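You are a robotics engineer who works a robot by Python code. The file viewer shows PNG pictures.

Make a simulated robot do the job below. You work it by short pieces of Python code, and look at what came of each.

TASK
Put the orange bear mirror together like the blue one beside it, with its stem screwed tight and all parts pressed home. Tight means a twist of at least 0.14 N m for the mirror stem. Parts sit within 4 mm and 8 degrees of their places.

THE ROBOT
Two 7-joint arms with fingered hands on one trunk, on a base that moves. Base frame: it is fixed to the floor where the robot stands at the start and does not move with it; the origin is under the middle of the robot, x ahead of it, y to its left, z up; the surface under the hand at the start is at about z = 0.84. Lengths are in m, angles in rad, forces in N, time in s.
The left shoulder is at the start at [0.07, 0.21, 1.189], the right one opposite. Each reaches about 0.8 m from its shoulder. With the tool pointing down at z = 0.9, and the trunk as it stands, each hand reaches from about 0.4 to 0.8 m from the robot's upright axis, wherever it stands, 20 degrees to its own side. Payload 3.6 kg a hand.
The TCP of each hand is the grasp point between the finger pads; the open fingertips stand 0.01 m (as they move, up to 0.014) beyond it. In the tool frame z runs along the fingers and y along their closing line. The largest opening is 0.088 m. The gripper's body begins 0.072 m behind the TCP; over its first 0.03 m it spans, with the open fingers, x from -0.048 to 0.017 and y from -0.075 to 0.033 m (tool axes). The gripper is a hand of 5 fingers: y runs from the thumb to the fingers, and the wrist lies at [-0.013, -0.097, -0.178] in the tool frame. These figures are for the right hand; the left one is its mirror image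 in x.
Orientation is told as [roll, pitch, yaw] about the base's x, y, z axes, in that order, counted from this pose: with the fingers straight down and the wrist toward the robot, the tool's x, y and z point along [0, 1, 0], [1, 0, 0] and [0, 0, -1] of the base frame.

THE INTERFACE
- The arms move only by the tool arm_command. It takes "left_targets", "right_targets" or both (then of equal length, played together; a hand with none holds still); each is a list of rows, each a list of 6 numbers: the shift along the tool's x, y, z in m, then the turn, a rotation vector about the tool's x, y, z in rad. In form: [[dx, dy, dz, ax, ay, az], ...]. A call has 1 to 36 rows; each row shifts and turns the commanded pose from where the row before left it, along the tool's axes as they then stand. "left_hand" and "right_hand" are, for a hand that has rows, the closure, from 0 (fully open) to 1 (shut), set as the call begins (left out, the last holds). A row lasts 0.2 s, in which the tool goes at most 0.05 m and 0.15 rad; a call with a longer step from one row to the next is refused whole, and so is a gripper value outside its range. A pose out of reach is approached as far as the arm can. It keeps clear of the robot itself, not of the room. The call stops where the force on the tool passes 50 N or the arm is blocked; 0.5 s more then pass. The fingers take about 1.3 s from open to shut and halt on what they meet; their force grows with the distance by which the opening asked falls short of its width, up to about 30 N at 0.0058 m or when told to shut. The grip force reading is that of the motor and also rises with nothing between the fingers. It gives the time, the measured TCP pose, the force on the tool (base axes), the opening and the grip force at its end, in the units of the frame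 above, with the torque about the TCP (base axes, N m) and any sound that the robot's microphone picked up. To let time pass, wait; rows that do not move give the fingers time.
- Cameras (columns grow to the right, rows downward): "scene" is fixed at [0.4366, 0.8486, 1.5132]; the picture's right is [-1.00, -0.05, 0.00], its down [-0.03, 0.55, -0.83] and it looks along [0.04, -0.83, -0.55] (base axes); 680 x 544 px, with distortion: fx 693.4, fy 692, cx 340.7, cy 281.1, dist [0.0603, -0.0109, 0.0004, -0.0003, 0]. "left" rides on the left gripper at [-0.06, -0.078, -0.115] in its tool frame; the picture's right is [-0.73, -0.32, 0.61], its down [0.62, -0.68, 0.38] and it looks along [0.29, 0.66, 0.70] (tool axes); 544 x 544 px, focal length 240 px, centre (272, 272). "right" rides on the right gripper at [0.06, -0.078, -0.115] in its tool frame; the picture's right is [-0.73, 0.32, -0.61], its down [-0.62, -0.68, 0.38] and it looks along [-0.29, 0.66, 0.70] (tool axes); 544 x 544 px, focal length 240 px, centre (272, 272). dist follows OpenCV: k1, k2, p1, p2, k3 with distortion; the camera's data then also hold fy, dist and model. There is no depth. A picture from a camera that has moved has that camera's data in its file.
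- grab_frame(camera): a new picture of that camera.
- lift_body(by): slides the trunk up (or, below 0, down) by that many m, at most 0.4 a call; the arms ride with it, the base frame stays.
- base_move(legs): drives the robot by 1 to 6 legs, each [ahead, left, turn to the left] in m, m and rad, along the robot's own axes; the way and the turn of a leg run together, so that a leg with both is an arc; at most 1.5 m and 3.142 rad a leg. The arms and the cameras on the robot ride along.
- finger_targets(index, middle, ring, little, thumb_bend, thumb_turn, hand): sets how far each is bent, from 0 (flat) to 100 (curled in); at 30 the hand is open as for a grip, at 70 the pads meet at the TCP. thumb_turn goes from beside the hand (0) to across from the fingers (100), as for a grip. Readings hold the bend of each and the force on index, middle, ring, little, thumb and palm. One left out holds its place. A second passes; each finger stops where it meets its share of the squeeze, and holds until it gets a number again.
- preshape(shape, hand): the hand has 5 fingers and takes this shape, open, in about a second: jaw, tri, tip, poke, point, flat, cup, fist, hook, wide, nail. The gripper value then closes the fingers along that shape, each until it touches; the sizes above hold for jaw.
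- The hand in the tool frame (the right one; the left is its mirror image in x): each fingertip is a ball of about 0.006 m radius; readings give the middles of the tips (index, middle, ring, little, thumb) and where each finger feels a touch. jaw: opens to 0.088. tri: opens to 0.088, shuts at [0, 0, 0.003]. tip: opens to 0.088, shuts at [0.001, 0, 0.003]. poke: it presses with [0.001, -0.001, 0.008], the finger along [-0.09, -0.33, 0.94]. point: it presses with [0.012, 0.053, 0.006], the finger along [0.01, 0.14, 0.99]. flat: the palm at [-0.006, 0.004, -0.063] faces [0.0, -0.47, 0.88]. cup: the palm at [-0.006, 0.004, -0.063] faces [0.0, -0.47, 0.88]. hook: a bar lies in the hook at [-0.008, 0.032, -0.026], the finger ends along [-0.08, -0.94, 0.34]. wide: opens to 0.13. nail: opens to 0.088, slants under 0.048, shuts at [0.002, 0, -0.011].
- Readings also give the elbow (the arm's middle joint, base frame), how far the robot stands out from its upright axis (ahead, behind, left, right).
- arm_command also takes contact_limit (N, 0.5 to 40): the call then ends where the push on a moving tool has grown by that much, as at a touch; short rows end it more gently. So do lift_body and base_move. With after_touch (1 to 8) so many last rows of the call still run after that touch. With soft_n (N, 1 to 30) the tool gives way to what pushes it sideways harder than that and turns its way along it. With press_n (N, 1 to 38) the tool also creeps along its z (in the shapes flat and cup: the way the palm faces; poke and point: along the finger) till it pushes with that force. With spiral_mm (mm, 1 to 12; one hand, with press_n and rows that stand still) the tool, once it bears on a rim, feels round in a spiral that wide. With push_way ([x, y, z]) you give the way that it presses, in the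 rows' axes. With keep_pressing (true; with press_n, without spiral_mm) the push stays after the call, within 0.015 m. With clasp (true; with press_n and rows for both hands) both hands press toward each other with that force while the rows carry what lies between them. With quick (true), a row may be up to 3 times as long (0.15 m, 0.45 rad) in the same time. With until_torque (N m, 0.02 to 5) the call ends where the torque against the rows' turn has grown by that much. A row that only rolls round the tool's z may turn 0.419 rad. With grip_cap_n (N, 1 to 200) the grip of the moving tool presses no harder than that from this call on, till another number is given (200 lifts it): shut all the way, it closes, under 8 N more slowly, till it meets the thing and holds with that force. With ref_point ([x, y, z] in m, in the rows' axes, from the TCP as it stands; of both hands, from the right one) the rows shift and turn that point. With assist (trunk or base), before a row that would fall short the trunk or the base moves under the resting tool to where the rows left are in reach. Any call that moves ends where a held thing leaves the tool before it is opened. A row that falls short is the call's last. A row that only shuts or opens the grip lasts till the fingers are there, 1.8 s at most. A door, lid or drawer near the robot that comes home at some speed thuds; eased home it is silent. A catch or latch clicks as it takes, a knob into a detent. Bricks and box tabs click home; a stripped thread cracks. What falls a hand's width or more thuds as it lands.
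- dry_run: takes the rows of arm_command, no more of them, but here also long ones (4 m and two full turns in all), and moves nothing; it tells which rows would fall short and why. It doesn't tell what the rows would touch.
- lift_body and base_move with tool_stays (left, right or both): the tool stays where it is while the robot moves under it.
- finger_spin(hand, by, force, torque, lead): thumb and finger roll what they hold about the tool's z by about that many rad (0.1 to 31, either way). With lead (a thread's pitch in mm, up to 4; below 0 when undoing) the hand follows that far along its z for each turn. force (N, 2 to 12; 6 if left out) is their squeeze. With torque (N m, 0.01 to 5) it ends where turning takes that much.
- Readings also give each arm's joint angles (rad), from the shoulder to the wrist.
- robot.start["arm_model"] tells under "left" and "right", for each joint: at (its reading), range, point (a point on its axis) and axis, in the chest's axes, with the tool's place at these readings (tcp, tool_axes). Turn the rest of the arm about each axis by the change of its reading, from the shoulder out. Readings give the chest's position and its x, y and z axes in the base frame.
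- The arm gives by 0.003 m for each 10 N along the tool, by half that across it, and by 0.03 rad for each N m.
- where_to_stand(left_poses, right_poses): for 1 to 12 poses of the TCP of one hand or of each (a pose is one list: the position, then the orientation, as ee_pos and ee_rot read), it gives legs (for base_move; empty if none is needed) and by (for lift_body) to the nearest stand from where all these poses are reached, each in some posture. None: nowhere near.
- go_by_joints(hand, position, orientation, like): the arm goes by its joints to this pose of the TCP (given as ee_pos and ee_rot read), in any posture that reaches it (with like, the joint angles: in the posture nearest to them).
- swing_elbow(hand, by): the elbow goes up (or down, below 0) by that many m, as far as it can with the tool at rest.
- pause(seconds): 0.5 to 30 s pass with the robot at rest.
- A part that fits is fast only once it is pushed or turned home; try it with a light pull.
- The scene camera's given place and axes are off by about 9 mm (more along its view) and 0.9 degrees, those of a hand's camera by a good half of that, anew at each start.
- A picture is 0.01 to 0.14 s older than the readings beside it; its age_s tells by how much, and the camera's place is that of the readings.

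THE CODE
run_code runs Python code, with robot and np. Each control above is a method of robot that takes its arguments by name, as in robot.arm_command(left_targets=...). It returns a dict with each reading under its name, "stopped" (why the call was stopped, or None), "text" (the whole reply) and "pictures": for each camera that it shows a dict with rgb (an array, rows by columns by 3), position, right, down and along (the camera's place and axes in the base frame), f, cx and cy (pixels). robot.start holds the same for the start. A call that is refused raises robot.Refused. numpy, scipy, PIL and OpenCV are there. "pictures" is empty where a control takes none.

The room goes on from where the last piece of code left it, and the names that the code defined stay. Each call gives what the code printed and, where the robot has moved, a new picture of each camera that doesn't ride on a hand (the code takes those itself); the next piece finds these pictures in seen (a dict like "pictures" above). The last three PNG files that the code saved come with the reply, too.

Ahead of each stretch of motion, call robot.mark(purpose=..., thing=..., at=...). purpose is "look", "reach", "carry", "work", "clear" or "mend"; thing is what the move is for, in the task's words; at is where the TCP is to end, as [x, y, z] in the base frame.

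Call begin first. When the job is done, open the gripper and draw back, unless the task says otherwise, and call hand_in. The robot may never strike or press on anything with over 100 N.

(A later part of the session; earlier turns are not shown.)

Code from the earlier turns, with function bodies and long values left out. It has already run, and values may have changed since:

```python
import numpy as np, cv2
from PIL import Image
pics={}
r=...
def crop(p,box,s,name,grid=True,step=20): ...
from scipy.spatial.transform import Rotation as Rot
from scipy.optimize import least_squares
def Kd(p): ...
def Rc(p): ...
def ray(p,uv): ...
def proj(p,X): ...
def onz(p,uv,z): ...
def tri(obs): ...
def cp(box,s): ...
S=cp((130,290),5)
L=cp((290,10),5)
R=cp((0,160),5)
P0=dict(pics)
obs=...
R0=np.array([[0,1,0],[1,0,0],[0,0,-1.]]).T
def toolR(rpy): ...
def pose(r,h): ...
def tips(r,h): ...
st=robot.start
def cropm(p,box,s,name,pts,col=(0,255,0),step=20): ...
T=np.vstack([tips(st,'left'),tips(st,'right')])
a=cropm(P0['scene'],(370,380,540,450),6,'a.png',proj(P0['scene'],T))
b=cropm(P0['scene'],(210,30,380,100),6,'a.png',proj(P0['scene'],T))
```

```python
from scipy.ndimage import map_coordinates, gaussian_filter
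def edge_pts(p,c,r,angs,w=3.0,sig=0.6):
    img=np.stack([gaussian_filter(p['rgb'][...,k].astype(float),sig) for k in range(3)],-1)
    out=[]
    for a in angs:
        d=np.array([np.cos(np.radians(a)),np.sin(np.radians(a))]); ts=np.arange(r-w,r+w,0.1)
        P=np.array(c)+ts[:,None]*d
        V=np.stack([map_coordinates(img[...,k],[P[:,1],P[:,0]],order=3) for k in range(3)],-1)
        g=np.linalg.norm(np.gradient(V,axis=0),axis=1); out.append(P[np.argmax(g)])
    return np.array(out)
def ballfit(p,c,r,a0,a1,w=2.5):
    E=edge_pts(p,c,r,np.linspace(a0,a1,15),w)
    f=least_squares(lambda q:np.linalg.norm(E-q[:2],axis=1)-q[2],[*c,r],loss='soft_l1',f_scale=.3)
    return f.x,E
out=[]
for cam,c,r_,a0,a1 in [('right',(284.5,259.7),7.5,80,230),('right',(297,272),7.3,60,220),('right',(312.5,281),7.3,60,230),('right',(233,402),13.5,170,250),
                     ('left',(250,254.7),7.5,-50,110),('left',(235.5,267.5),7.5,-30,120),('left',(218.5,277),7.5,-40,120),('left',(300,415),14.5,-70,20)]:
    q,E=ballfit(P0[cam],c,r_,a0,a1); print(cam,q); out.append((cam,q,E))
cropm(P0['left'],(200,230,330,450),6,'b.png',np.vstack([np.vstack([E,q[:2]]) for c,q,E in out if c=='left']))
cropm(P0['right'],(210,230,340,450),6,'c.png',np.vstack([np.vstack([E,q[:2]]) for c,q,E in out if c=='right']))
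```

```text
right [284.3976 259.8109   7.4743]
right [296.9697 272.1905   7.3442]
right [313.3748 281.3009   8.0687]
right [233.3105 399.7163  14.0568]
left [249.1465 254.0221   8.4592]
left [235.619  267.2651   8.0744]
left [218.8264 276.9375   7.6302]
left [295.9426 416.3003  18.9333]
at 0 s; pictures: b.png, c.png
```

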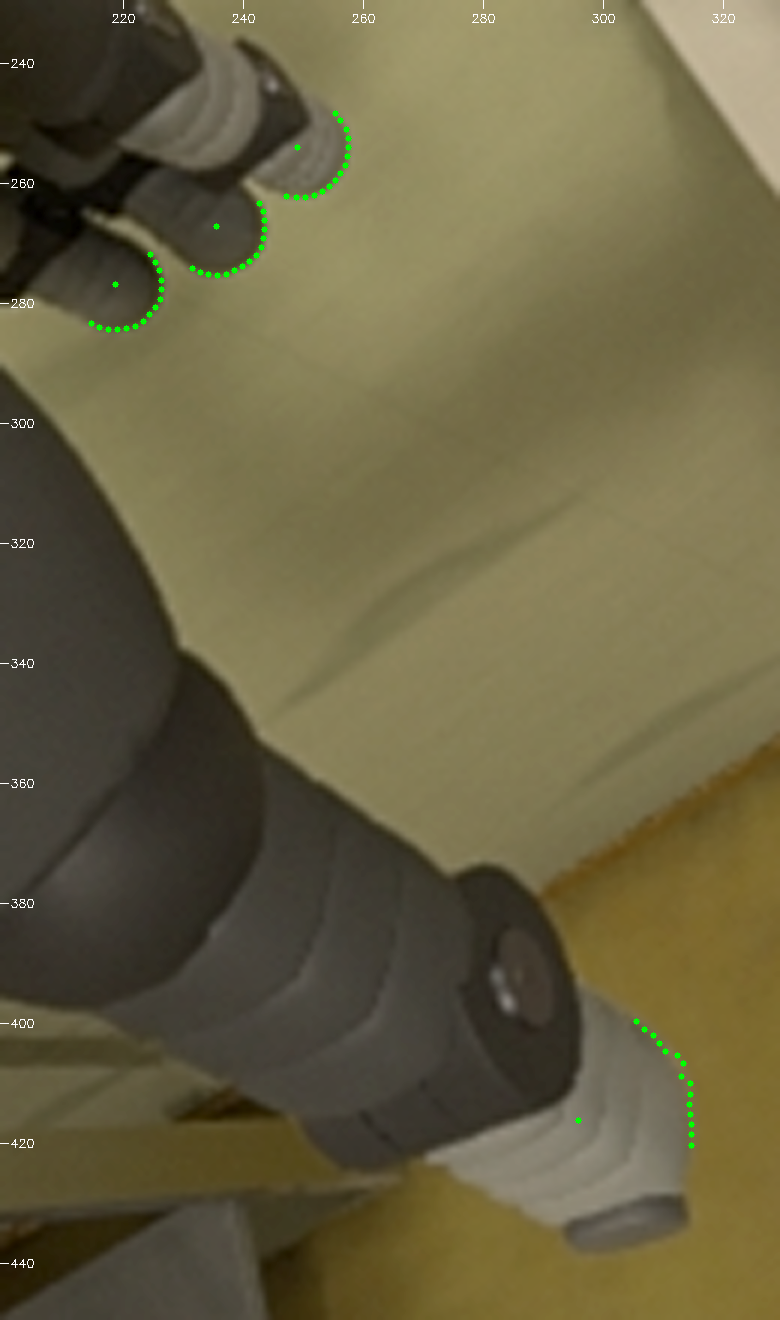

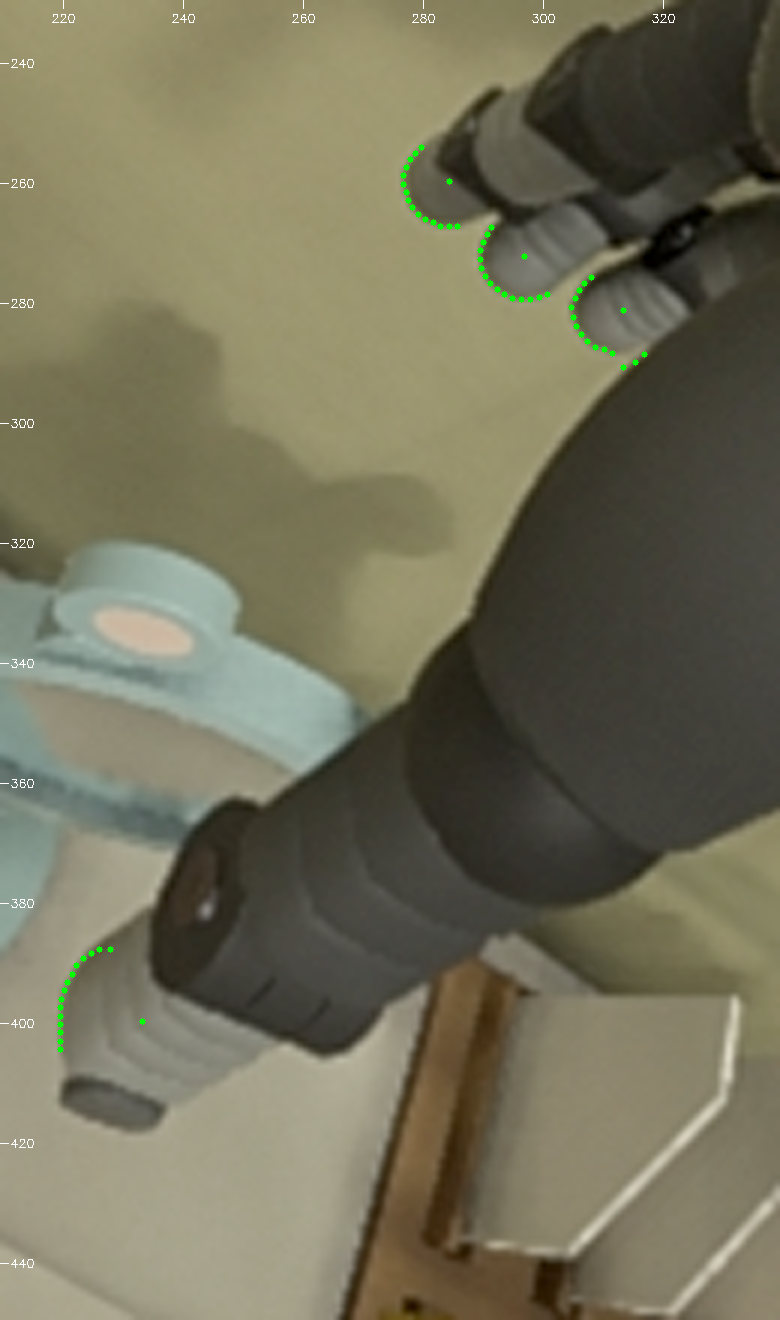

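```python
IM={}   # id -> (cam, picture)
OB={}   # point name -> {img id: uv}
KN=[]   # (img id, X, uv, sigma px)
for c in P0: IM[c[0]+'0']=(c,P0[c])
for k,o in obs.items(): OB[k]={c[0]+'0':uv for c,uv in o.items()}
del OB['ear1'],OB['ear2']
KN+=[('r0',T[5],(284.4,259.8),.8),('r0',T[6],(297,272.2),.8),('r0',T[7],(312.7,281),.8),('r0',T[9],(233.3,400.5),2),
     ('l0',T[0],(249.6,254.3),.8),('l0',T[1],(235.7,267.3),.8),('l0',T[2],(218.7,276.8),.8),('l0',T[4],(299.5,418.5),2),
     ('s0',T[5],(236.2,83.8),1),('s0',T[9],(314.8,83.2),1),('s0',T[4],(517.5,411),1.2),('s0',T[3],(392,426.3),1.5)]
CAL={c:np.zeros(6) for c in P0}
def corr(cam,p,q=None):
    q=CAL[cam] if q is None else q
    Rm=Rc(p); R2=Rm@Rot.from_rotvec(q[3:]).as_matrix()
    o=dict(p); o['position']=np.array(p['position'])+Rm@q[:3]; o['right'],o['down'],o['along']=R2.T
    return o
def C(i): return corr(*IM[i])
PT={}
CON=[]  # functions of point dict -> residual list
def BA(verbose=True):
    names=[k for k in OB if len(OB[k])>=2]; cams=['scene','left','right']
    x0=np.concatenate([CAL[c] for c in cams]+[tri([(C(i),uv) for i,uv in OB[k].items()])[0] for k in names])
    def res(x,show=False):
        cal={c:x[6*j:6*j+6] for j,c in enumerate(cams)}; pts={k:x[18+3*j:21+3*j] for j,k in enumerate(names)}
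        cc={i:corr(c,p,cal[c]) for i,(c,p) in IM.items()}; o=[]
        for c in cams: o+=list(cal[c][:3]/(.009 if c=='scene' else .006))+list(cal[c][3:]/(.014 if c=='scene' else .009))
        for k in names:
            e=[proj(cc[i],pts[k])[0]-uv for i,uv in OB[k].items()]
            if show: print(k,pts[k],{i:tuple(np.round(v,1).tolist()) for i,v in zip(OB[k],e)})
            o+=list(np.ravel(e)/.7)
        for i,X,uv,s in KN:
            e=proj(cc[i],X)[0]-uv; o+=list(e/s)
            if show: print('  kn',i,np.round(e,1),end=';')
        for f in CON: o+=list(f(pts))
        return np.array(o)
    f=least_squares(res,x0,loss='soft_l1',f_scale=1.5,x_scale=.005)
    for j,c in enumerate(cams): CAL[c]=f.x[6*j:6*j+6]
    for j,k in enumerate(names): PT[k]=f.x[18+3*j:21+3*j]
    if verbose: res(f.x,True); print(); print(CAL)
CON.append(lambda p:[(p['lowpegL'][2]-p['lowpegR'][2])/.0005,(p['upholeL'][2]-p['upholeR'][2])/.0005,(p['earpegL'][2]-p['earpegR'][2])/.0005,(p['boardFR'][2]-p['boardBR'][2])/.0007])
BA()
```

```text
lowpegL [0.6088 0.2183 0.9486] {'s0': (-0.5, -0.0), 'l0': (0.8, -0.0), 'r0': (-0.3, -0.3)}
lowpegR [0.6068 0.0678 0.9486] {'s0': (-0.3, 0.1), 'l0': (0.5, 0.2), 'r0': (-0.0, -0.4)}
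upholeL [0.6825 0.2228 0.8655] {'s0': (-0.6, -0.2), 'l0': (0.3, -0.1), 'r0': (-0.6, 0.2)}
upholeR [0.6808 0.0716 0.8655] {'l0': (0.1, 0.3), 'r0': (0.2, -0.1)}
boardFR [0.5372 0.0556 0.8506] {'s0': (0.7, 0.7), 'r0': (0.5, -0.3)}
boardBR [0.698  0.0489 0.8503] {'l0': (-1.7, -1.6), 'r0': (-0.6, 4.0)}
stemtop [0.5698 0.357  0.9248] {'s0': (0.0, 0.0), 'l0': (-0.0, -0.0)}
earpegL [0.6818 0.1901 0.926 ] {'s0': (0.2, -0.2), 'l0': (-1.0, 0.3), 'r0': (0.3, 0.9)}
earpegR [0.6803 0.104  0.9259] {'s0': (0.6, -0.4), 'l0': (-0.1, 0.2), 'r0': (0.3, -0.7)}
  kn r0 [1.  0.8];  kn r0 [-0.3 -1.2];  kn r0 [-0.1  0.3];  kn r0 [-1.4 -0.5];  kn l0 [-0.2 -0.7];  kn l0 [ 0.5 -0.2];  kn l0 [0.  1.3];  kn l0 [-1.  -0.4];  kn s0 [-0.7  0.3];  kn s0 [-0.  -0.2];  kn s0 [-0.5  0.4];  kn s0 [ 2.9 -0.3];
{'scene': array([ 0.0019, -0.0028, -0.0128,  0.0013, -0.0153,  0.0136]), 'left': array([ 0.0059,  0.0022,  0.0191, -0.0054, -0.0048, -0.0176]), 'right': array([ 0.001 , -0.0006,  0.0029, -0.0031, -0.0025, -0.0052])}
at 0 s; pictures: none, as the robot has not moved
```

```python
s0,l0,r0=C('s0'),C('l0'),C('r0')
def onx(p,uv,x):
    o,v=ray(p,uv); return o+v*(x-o[0])/v[0]
def ony(p,uv,y):
    o,v=ray(p,uv); return o+v*(y-o[1])/v[1]
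B=cp((320,350),8)
for z in(.84,.85):
  print('base',z,[onz(s0,B(*u),z) for u in[(153,460),(872,490),(520,700),(470,210),(520,755)]])
print('base left cam',[onz(l0,L(*u),.85) for u in[(1125,990),(1268,805)]], onz(r0,R(45,1180),.85))
print('table back edge',[onz(s0,u,.84) for u in[S(410,5),S(10,1130),(243,205)]],[onz(l0,u,.84) for u in[L(65,1068),L(1250,10),L(900,340)]],[onz(r0,u,.84) for u in [R(175,207),R(1080,833)]])
print('table front',[onz(s0,u,.84) for u in[(488,540),(455,310),(425,107)]],onz(l0,(442.5,419.5),.84))
print('board',[onz(l0,L(*u),.85) for u in[(355,1262),(145,1005)]])
print('stem bottom',onz(s0,S(637,1200),.85),onz(l0,L(385,1140),.85))
print('ear1',tri([(s0,S(735,738)),(l0,L(710,878))]));print('ear2',tri([(s0,S(700,925)),(l0,L(534,1010))]))
print('glass top',[onx(s0,S(*u),.682) for u in[(232,570),(160,1130),(120,900)]])
print('slot ends',onz(s0,S(163,1150),.865),onz(r0,R(197,357),.865))
Bl=cp((200,130),6)
print('blue base',[onz(s0,Bl(*u),.85) for u in[(152,1050),(590,1020),(370,1160),(380,908)]])
print('blue lug',tri([(s0,Bl(318,629)),(r0,R(956,859))]))
print('blue ear',[onx(s0,Bl(*u),.62) for u in[(285,240),(285,100)]], tri([(s0,Bl(312,320)),(r0,R(1170,877))]))
print('sign',tri([(s0,(334.5,189)),(r0,(142,425))]), onz(s0,(312.5,337),.842),onz(s0,(425,337),.842))
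crop(pics['scene'],(100,0,360,330),4,'a.png')
```

```text
base 0.84 [array([0.49  , 0.1489, 0.84  ]), array([0.3656, 0.1517, 0.84  ]), array([0.426 , 0.2029, 0.84  ]), array([0.4355, 0.0817, 0.84  ]), array([0.426 , 0.2151, 0.84  ])]
base 0.85 [array([0.4892, 0.1593, 0.85  ]), array([0.3666, 0.1621, 0.85  ]), array([0.4262, 0.2125, 0.85  ]), array([0.4355, 0.0931, 0.85  ]), array([0.4261, 0.2245, 0.85  ])]
base left cam [array([0.4706, 0.1998, 0.85  ]), array([0.4906, 0.1456, 0.85  ])] [0.4736 0.1172 0.85  ]
table back edge [array([ 0.7297, -0.1335,  0.84  ]), array([0.7236, 0.3369, 0.84  ]), array([ 0.7306, -0.4589,  0.84  ])] [array([0.7249, 0.4345, 0.84  ]), array([ 0.7374, -0.091 ,  0.84  ]), array([0.7272, 0.0388, 0.84  ])] [array([0.727 , 0.3265, 0.84  ]), array([ 0.7318, -0.0908,  0.84  ])]
table front [array([0.3096, 0.354 , 0.84  ]), array([ 0.3097, -0.0869,  0.84  ]), array([ 0.3156, -1.0667,  0.84  ])] [0.3084 0.4319 0.84  ]
board [array([0.5422, 0.3903, 0.85  ]), array([0.711 , 0.3896, 0.85  ])]
stem bottom [0.5706 0.3588 0.85  ] [0.5756 0.356  0.85  ]
ear1 (array([0.5632, 0.2385, 0.8723]), [array([-0.2, -0.3]), array([-0. ,  0.3])])
ear2 (array([0.5635, 0.2989, 0.8729]), [array([-0.3, -0.4]), array([0. , 0.4])])
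glass top [array([0.682 , 0.2429, 0.9304]), array([0.682 , 0.3486, 0.8566]), array([0.682 , 0.3416, 0.9255])]
slot ends [0.6767 0.3603 0.865 ] [0.677 0.269 0.865]
blue base [array([ 0.6941, -0.0781,  0.85  ]), array([ 0.5731, -0.0959,  0.85  ]), array([ 0.6253, -0.0289,  0.85  ]), array([ 0.641 , -0.1514,  0.85  ])]
blue lug (array([ 0.6203, -0.0107,  1.0247]), [array([0.2, 0.1]), array([ 0.1, -0.2])])
blue ear [array([ 0.62  , -0.0167,  1.1241]), array([ 0.62  , -0.0327,  1.1516])] (array([ 0.622 , -0.0463,  1.0899]), [array([-0.1, -0.1]), array([-0.1,  0.1])])
sign (array([ 0.5   , -0.0042,  1.1016]), [array([-0.8,  0. ]), array([-0.8,  1.4])]) [ 0.5404 -0.0047  0.842 ] [ 0.3629 -0.0101  0.842 ]
at 0 s; pictures: a.png
```

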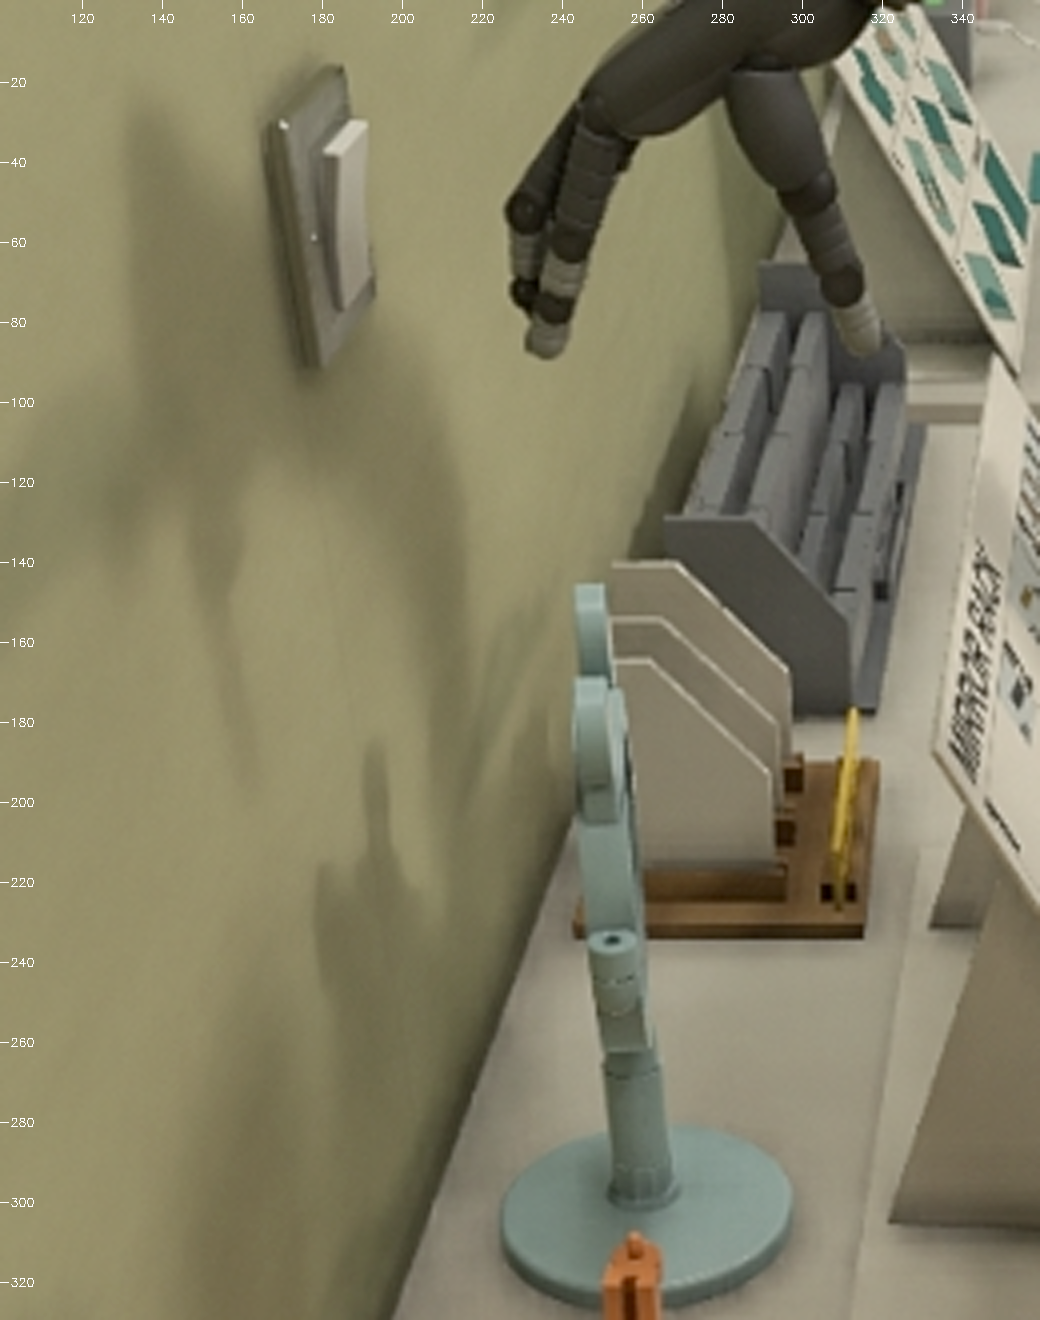

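```python
print('wall/floor',[onz(l0,u,0.0) for u in[(300,375),(370,330)]],[onz(l0,u,0.07) for u in[(296,373),(372,326)]])
def rpy_of(Rm): return Rot.from_matrix(Rm@R0.T).as_euler('xyz')
d=np.radians
LP=[[.570,.357,.905,0,0,d(-45)],[.428,.153,.905,0,0,d(-45)],[.608,.143,.885,0,0,0],[.428,.153,.95,0,0,0],[.677,.315,.955,0,0,0],[.428,.153,1.15,0,0,0],[.681,.147,.918,0,0,0],
    [.563,.2385,.878,d(-30),0,0],[.428,.11,1.12,d(-30),0,0],[.428,.196,1.12,d(-30),0,0]]
RP=[[.400,.112,.862,0,d(-20),d(30)]]
print(toolR([0,d(-20),0])[:,2],toolR([d(-30),0,0])[:,2])
r=robot.where_to_stand(left_poses=LP,right_poses=RP); print(r)
def rows_to(p0,Ra,p1,Rb,n):
    rv=Rot.from_matrix(Ra.T@Rb).as_rotvec(); rows=[]; Rm=Ra.copy()
    for i in range(n):
        rows.append([*(Rm.T@((np.array(p1)-p0)/n)),*(rv/n)]); Rm=Rm@Rot.from_rotvec(rv/n).as_matrix()
    return [[float(v) for v in r] for r in rows]
def dry(h,poses,r0_=None):
    p,Rm=pose(r0_ or st,h); rows=[]
    for q in poses:
        Rb=toolR(q[3:]); rows+=rows_to(p,Rm,q[:3],Rb,1); p,Rm=np.array(q[:3]),Rb
    return robot.dry_run(**{h+'_targets':rows})
print(dry('left',LP))
print(dry('right',[[.36,.06,1.15,0,d(-10),d(20)],[.39,.11,.95,0,d(-20),d(30)]]+RP))
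```

```text
wall/floor [array([ 0.7276,  1.0106, -0.    ]), array([0.7329, 0.5609, 0.    ])] [array([0.7229, 0.9926, 0.07  ]), array([0.719 , 0.5332, 0.07  ])]
[ 0.342   0.     -0.9397] [ 0.    -0.5   -0.866]
{'stopped': None, 'text': 'legs: [[0.0, 0.0, -0.262]]\nby: -0.2', 'legs': [[0.0, 0.0, -0.262]], 'by': -0.2, 'pictures': {}}
{'stopped': None, 'text': 'every row is in reach\nleft fingertips at the last pose, as now bent (base frame): [[0.476, 0.19, 1.122], [0.477, 0.202, 1.114], [0.477, 0.216, 1.11], [0.475, 0.235, 1.117], [0.377, 0.195, 1.12]]', 'every row is in reach': '', 'left fingertips at the last pose, as now bent (base frame)': [[0.476, 0.19, 1.122], [0.477, 0.202, 1.114], [0.477, 0.216, 1.11], [0.475, 0.235, 1.117], [0.377, 0.195, 1.12]], 'pictures': {}}
{'stopped': None, 'text': 'every row is in reach\nright fingertips at the last pose, as now bent (base frame): [[0.436, 0.139, 0.878], [0.444, 0.128, 0.878], [0.45, 0.115, 0.88], [0.45, 0.1, 0.895], [0.358, 0.088, 0.845]]', 'every row is in reach': '', 'right fingertips at the last pose, as now bent (base frame)': [[0.436, 0.139, 0.878], [0.444, 0.128, 0.878], [0.45, 0.115, 0.88], [0.45, 0.1, 0.895], [0.358, 0.088, 0.845]], 'pictures': {}}
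at 0 s; pictures: scene
```

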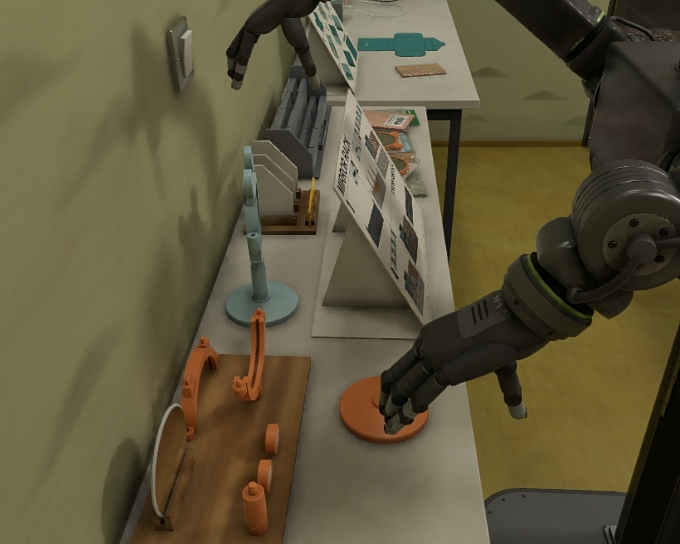

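```python
for q in LP: print(np.round(q,2),robot.where_to_stand(left_poses=[q])['text'].replace('\n',' '))
print(robot.where_to_stand(right_poses=RP)['text'])
AM=robot.start['arm_model']
def fk(h,q,chest=None,CA=None):
    m=AM[h]; chest=np.array(st['chest position'] if chest is None else chest); CA=np.array(st['chest axes'] if CA is None else CA).T
    Rm=np.eye(3); t=np.zeros(3); pts=[]
    for i in range(7):
        a=np.array(m['axis'][i]); a=a/np.linalg.norm(a); p=np.array(m['point'][i]); pts.append(Rm@p+t)
        Ri=Rot.from_rotvec(a*(q[i]-m['at'][i])).as_matrix()
        t=t+Rm@(p-Ri@p); Rm=Rm@Ri
    tcp=Rm@np.array(m['tcp'])+t; TA=Rm@np.array(m['tool_axes']).T
    return chest+CA@tcp,CA@TA,chest+np.array(pts)@CA.T
print(fk('left',st['left_joint angles']))
def ik(h,p,Rm,q0,chest=None,w=0.002):
    rg=np.array(AM[h]['range'])
    def res(q):
        a,b,_=fk(h,q,chest); return np.r_[a-p,0.2*Rot.from_matrix(Rm.T@b).as_rotvec(),w*(q-q0)]
    f=least_squares(res,np.clip(q0,rg[:,0]+1e-3,rg[:,1]-1e-3),bounds=(rg[:,0],rg[:,1])); return f.x,np.linalg.norm(f.fun[:6])
for h,PP in(('left',LP),('right',[[.36,.06,1.15,0,d(-10),d(20)],[.39,.11,.95,0,d(-20),d(30)]]+RP)):
    q=np.array(st[h+'_joint angles'])
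    for P in PP:
        q,e=ik(h,np.array(P[:3]),toolR(P[3:]),q); pts=fk(h,q)[2]; print(h,np.round(P,2),np.round(q,2),round(e,4),'elb',np.round(pts[3],2),'wr',np.round(pts[5],2))
```

```text
[ 0.57  0.36  0.9   0.    0.   -0.79] legs: [[0.0, 0.075, 0.0]] by: 0.0
[ 0.43  0.15  0.9   0.    0.   -0.79] legs: [] by: 0.0
[0.61 0.14 0.88 0.   0.   0.  ] legs: [] by: 0.0
[0.43 0.15 0.95 0.   0.   0.  ] legs: [] by: 0.0
[0.68 0.32 0.96 0.   0.   0.  ] legs: [[0.075, 0.0, 0.0]] by: 0.0
[0.43 0.15 1.15 0.   0.   0.  ] legs: [] by: 0.0
[0.68 0.15 0.92 0.   0.   0.  ] legs: [[0.075, 0.0, 0.0]] by: 0.0
[ 0.56  0.24  0.88 -0.52  0.    0.  ] legs: [] by: 0.0
[ 0.43  0.11  1.12 -0.52  0.    0.  ] legs: [] by: 0.0
[ 0.43  0.2   1.12 -0.52  0.    0.  ] legs: [] by: 0.0
legs: []
by: 0.0
(array([0.3724, 0.4462, 1.1301]), array([[ 0.0001,  1.    ,  0.001 ],
       [ 1.    , -0.0001, -0.0007],
       [-0.0007,  0.001 , -1.    ]]), array([[ 0.0705,  0.1426,  1.1892],
       [ 0.0705,  0.2105,  1.1892],
       [ 0.0363,  0.2872,  1.2269],
       [-0.0165,  0.4759,  1.3193],
       [ 0.0802,  0.488 ,  1.3241],
       [ 0.2754,  0.4589,  1.3078],
       [ 0.3085,  0.4589,  1.2639]]))
left [ 0.57  0.36  0.9   0.    0.   -0.79] [ 0.92  1.05 -0.94  1.34  1.66 -1.03 -0.7 ] 0.0001 elb [0.22 0.46 1.1 ] wr [0.51 0.43 1.08]
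left [ 0.43  0.15  0.9   0.    0.   -0.79] [ 0.65  1.03 -0.9   2.23  0.98 -1.07  0.25] 0.0001 elb [0.19 0.46 1.06] wr [0.37 0.23 1.08]
left [0.61 0.14 0.88 0.   0.   0.  ] [ 0.86  0.53 -0.93  1.58  0.5  -1.31  0.81] 0.0 elb [0.29 0.34 1.02] wr [0.51 0.16 1.06]
left [0.43 0.15 0.95 0.   0.   0.  ] [ 1.44  0.98 -1.68  2.4   0.71 -1.41  1.52] 0.0002 elb [0.26 0.45 1.16] wr [0.33 0.17 1.13]
left [0.68 0.32 0.96 0.   0.   0.  ] [ 1.42  0.81 -1.49  1.2   1.19 -0.91  0.51] 0.0001 elb [0.3  0.41 1.16] wr [0.58 0.33 1.13]
left [0.43 0.15 1.15 0.   0.   0.  ] [ 2.26  0.94 -1.79  2.3   1.46 -1.41  1.37] 0.0001 elb [0.23 0.44 1.31] wr [0.33 0.17 1.33]
left [0.68 0.15 0.92 0.   0.   0.  ] [ 1.62  0.45 -1.98  1.21  1.17 -0.8   1.05] 0.0001 elb [0.36 0.32 1.19] wr [0.58 0.16 1.1 ]
left [ 0.56  0.24  0.88 -0.52  0.    0.  ] [ 1.49  1.06 -1.99  1.66  1.37 -0.28  0.9 ] 0.0 elb [0.24 0.47 1.16] wr [0.47 0.34 1.03]
left [ 0.43  0.11  1.12 -0.52  0.    0.  ] [ 2.    1.14 -1.73  2.4   1.31 -0.99  1.59] 0.0001 elb [0.21 0.48 1.25] wr [0.33 0.21 1.27]
left [ 0.43  0.2   1.12 -0.52  0.    0.  ] [ 2.01  1.43 -1.72  2.35  1.51 -0.97  1.19] 0.0 elb [0.14 0.51 1.22] wr [0.33 0.3  1.27]
right [ 0.36  0.06  1.15  0.   -0.17  0.35] [ 2.27  0.3  -1.65  2.28 -1.81  1.32 -1.38] 0.0 elb [ 0.3  -0.27  1.38] wr [0.25 0.   1.31]
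right [ 0.39  0.11  0.95  0.   -0.35  0.52] [ 1.76  0.06 -2.09  2.21 -2.77  1.33 -1.1 ] 0.0 elb [ 0.38 -0.2   1.23] wr [0.26 0.02 1.08]
right [ 0.4   0.11  0.86  0.   -0.35  0.52] [ 1.89 -0.34 -2.52  2.02 -2.86  1.18 -0.53] 0.0002 elb [ 0.35 -0.09  1.25] wr [0.27 0.03 1.  ]
at 0 s; pictures: scene
```

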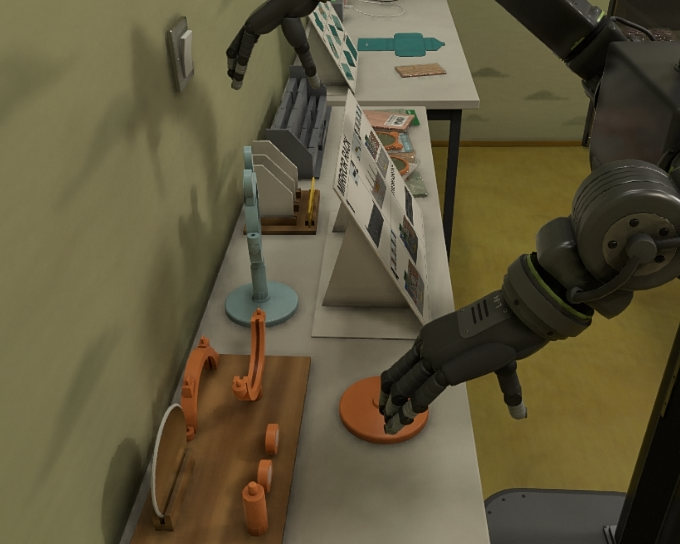

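```python
from scipy.interpolate import CubicSpline, PchipInterpolator
from scipy.spatial.transform import Slerp
last=dict(st); LOG=[]
def upd(r):
    global last
    if 'left_ee_pos' in r: last=r
    LOG.append(r.get('text')); return r
def show(r,h='left'):
    print('t',r.get('time'),'stop',r.get('stopped'),'|',h,r[h+'_ee_pos'],r[h+'_ee_rot'],'F',r[h+'_ft_force'],'M',r[h+'_moment'],'gap',r[h+'_finger_gap'],'grip',r[h+'_grip_force'],'ff',r[h+'_finger forces'])
    ex=[l for l in r['text'].split('\n') if not any(l.startswith(k) for k in st.keys() if k not in('stopped',))]
    if ex: print('   ',ex)
def path_rows(h,wps,v=0.035,w=0.10,nmin=2,start=None):
    """smooth eased path through waypoints [(pos,R)], rows in tool axes"""
    p0,Ra=start or pose(last,h); P=[p0]+[np.array(p,float) for p,_ in wps]; Rs=[Ra]+[Ra if R_ is None else R_ for _,R_ in wps]
    seg=[max(np.linalg.norm(P[i+1]-P[i])/v,np.linalg.norm(Rot.from_matrix(Rs[i].T@Rs[i+1]).as_rotvec())/w,1e-3) for i in range(len(P)-1)]
    s=np.r_[0,np.cumsum(seg)]; n=int(min(36,max(nmin,np.ceil(s[-1]*1.0)+2)))
    sp=np.ones(n); 
    if n>=4: sp[[0,-1]]=.4; 
    if n>=6: sp[[1,-2]]=.8
    u=np.r_[0,np.cumsum(sp)]/sp.sum()*s[-1]; u[-1]=s[-1]
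    PP=PchipInterpolator(s,np.array(P))(u); RR=Slerp(s,Rot.from_matrix(np.array(Rs)))(np.clip(u,0,s[-1])).as_matrix()
    return [[float(x) for x in np.r_[RR[i].T@(PP[i+1]-PP[i]),Rot.from_matrix(RR[i].T@RR[i+1]).as_rotvec()]] for i in range(n)]
def go(h,wps,hand=None,v=0.035,w=0.10,nmin=2,**kw):
    rows=path_rows(h,wps,v,w,nmin); a={h+'_targets':rows}
    if hand is not None: a[h+'_hand']=float(hand)
    r=upd(robot.arm_command(**a,**kw)); show(r,h); return r
RD={}
def snap(n,cams=('scene','left')):
    for c in cams:
        p=robot.grab_frame(camera=c)['pictures'][c]; IM[c[0]+str(n)]=(c,p); RD[c[0]+str(n)]=last
def full(i,name,s=2):
    im=IM[i][1]['rgb']; Image.fromarray(im).resize((im.shape[1]*s,im.shape[0]*s),Image.LANCZOS).save(name)
robot.mark(purpose='reach',thing='mirror stem',at=[0.570,0.357,0.905])
r=upd(robot.preshape(shape='tip',hand='left')); show(r); print(r['left_fingertips'])
r=go('left',[([0.535,0.365,1.0],toolR([0,0,d(-25)]))],hand=0.4); print(r['left_fingertips'],r['pictures'].keys(),r['left_elbow'],r['chest position'])
snap(1); full('l1','a.png'); crop(IM['s1'][1],(320,350,460,460),8,'b.png')
```

```text
t 0.9 stop None | left [0.3745, 0.4472, 1.1286] [-0.001, 0.002, 0.0] F [1.3, 0.2, -0.6] M [-0.01, 0.0, 0.03] gap 0.0876 grip 0.1 ff [0.0, 0.0, 0.0, 0.0, 0.0, 0.0]
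[[-0.0013, 0.0488, 0.0029], [0.0072, -0.0032, -0.0351], [0.0212, -0.0061, -0.042], [0.0313, -0.0074, -0.0474], [-0.0001, -0.0496, 0.0009]]
t 4.0 stop None | left [0.5334, 0.365, 1.0016] [0.004, 0.003, -0.434] F [-0.4, -0.2, 0.3] M [-0.01, 0.0, -0.01] gap 0.0519 grip 0.0 ff [0.0, 0.0, 0.1, 0.0, 0.0, 0.0]
    ["left joints allow a turn about the tool's z of: [0.873, -0.698]"]
[[-0.0005, 0.0321, 0.0031], [0.007, -0.0039, -0.0396], [0.0212, -0.0061, -0.0461], [0.0307, -0.0073, -0.0523], [-0.0004, -0.033, 0.003]] dict_keys([]) [0.1732, 0.4871, 1.1036] [0.0035, 0.0021, 1.1883]
at 4 s; pictures: scene, a.png, b.png
```

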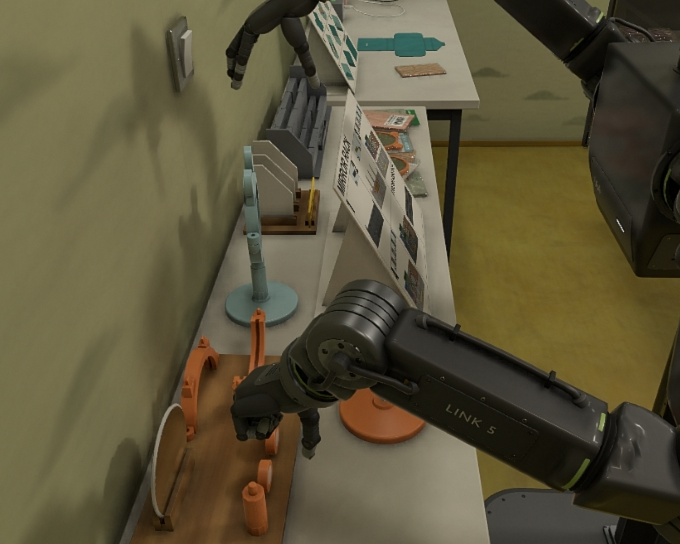

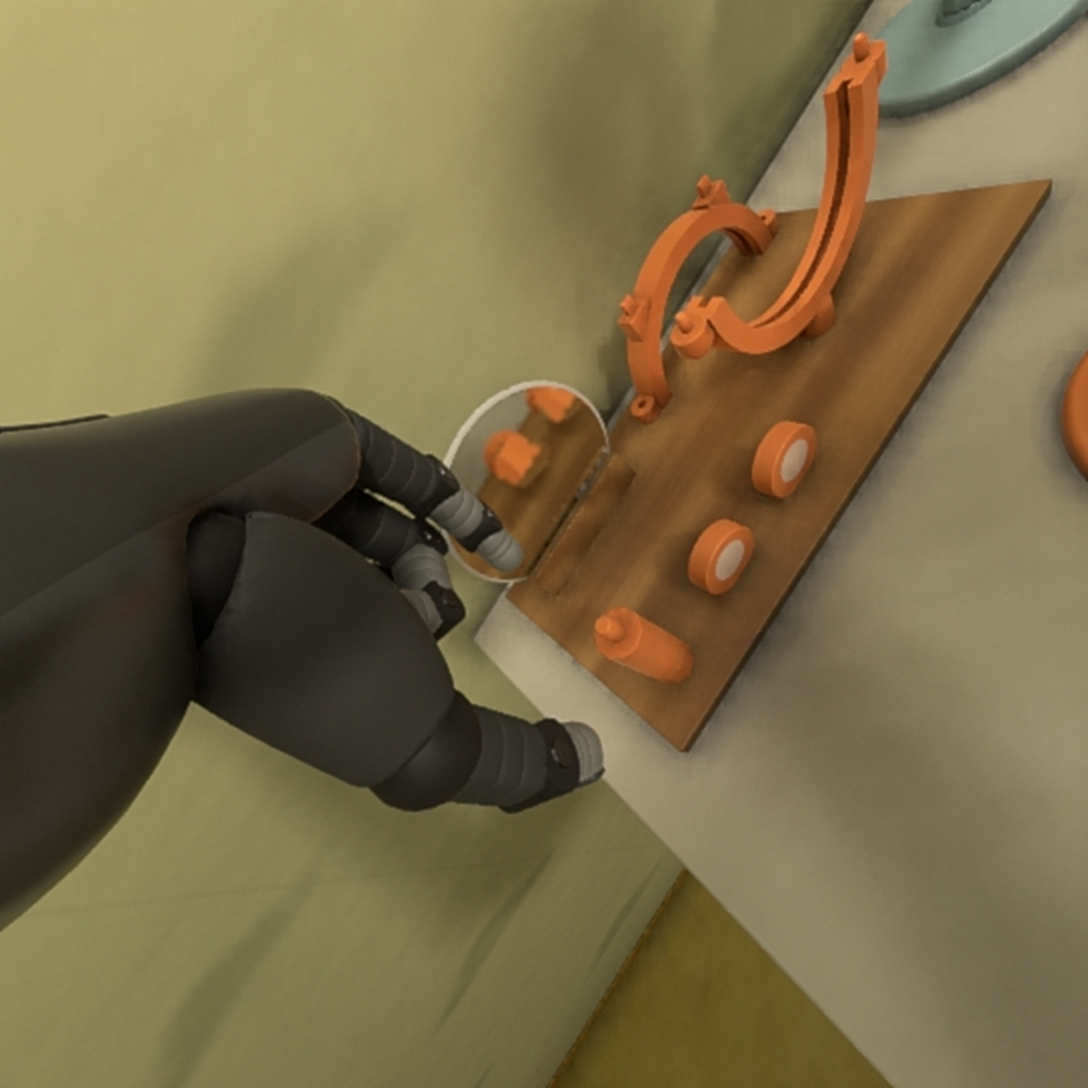

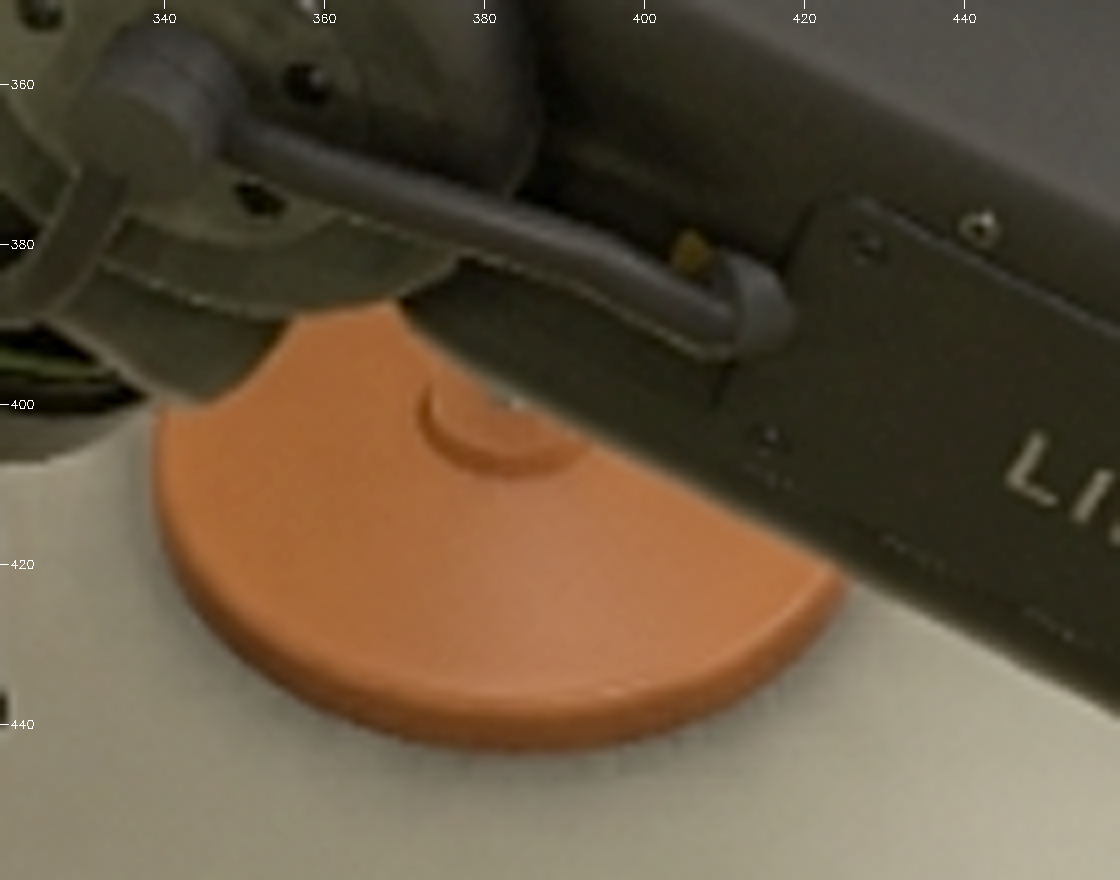

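```python
def snap(n,cams=('scene','left'),k=4):
    for c in cams:
        ps=[robot.grab_frame(camera=c)['pictures'][c] for _ in range(k)]
        p=dict(ps[-1]); p['rgb']=np.mean([q['rgb'].astype(float) for q in ps],0).round().astype(np.uint8)
        IM[c[0]+str(n)]=(c,p); RD[c[0]+str(n)]=last
snap(1)
l1=C('l1')
pp=proj(l1,np.array(list(PT.values())))
print(dict(zip(PT,np.round(pp,1).tolist())))
cropm(IM['l1'][1],(295,10,455,220),6,'a.png',pp)
cropm(IM['l1'][1],(215,180,425,385),6,'b.png',np.vstack([pp,proj(l1,tips(last,'left'))]))
cropm(IM['s1'][1],(215,380,345,544),7,'c.png',proj(C('s1'),tips(last,'left')))
```

```text
{'lowpegL': [340.4, 156.2], 'lowpegR': [430.4, 16.5], 'upholeL': [321.0, 201.4], 'upholeR': [380.8, 108.5], 'boardFR': [527.3, 90.1], 'boardBR': [381.4, 105.7], 'stemtop': [301.5, 312.6], 'earpegL': [312.4, 148.6], 'earpegR': [351.8, 87.9]}
at 4 s; pictures: a.png, b.png, c.png
```

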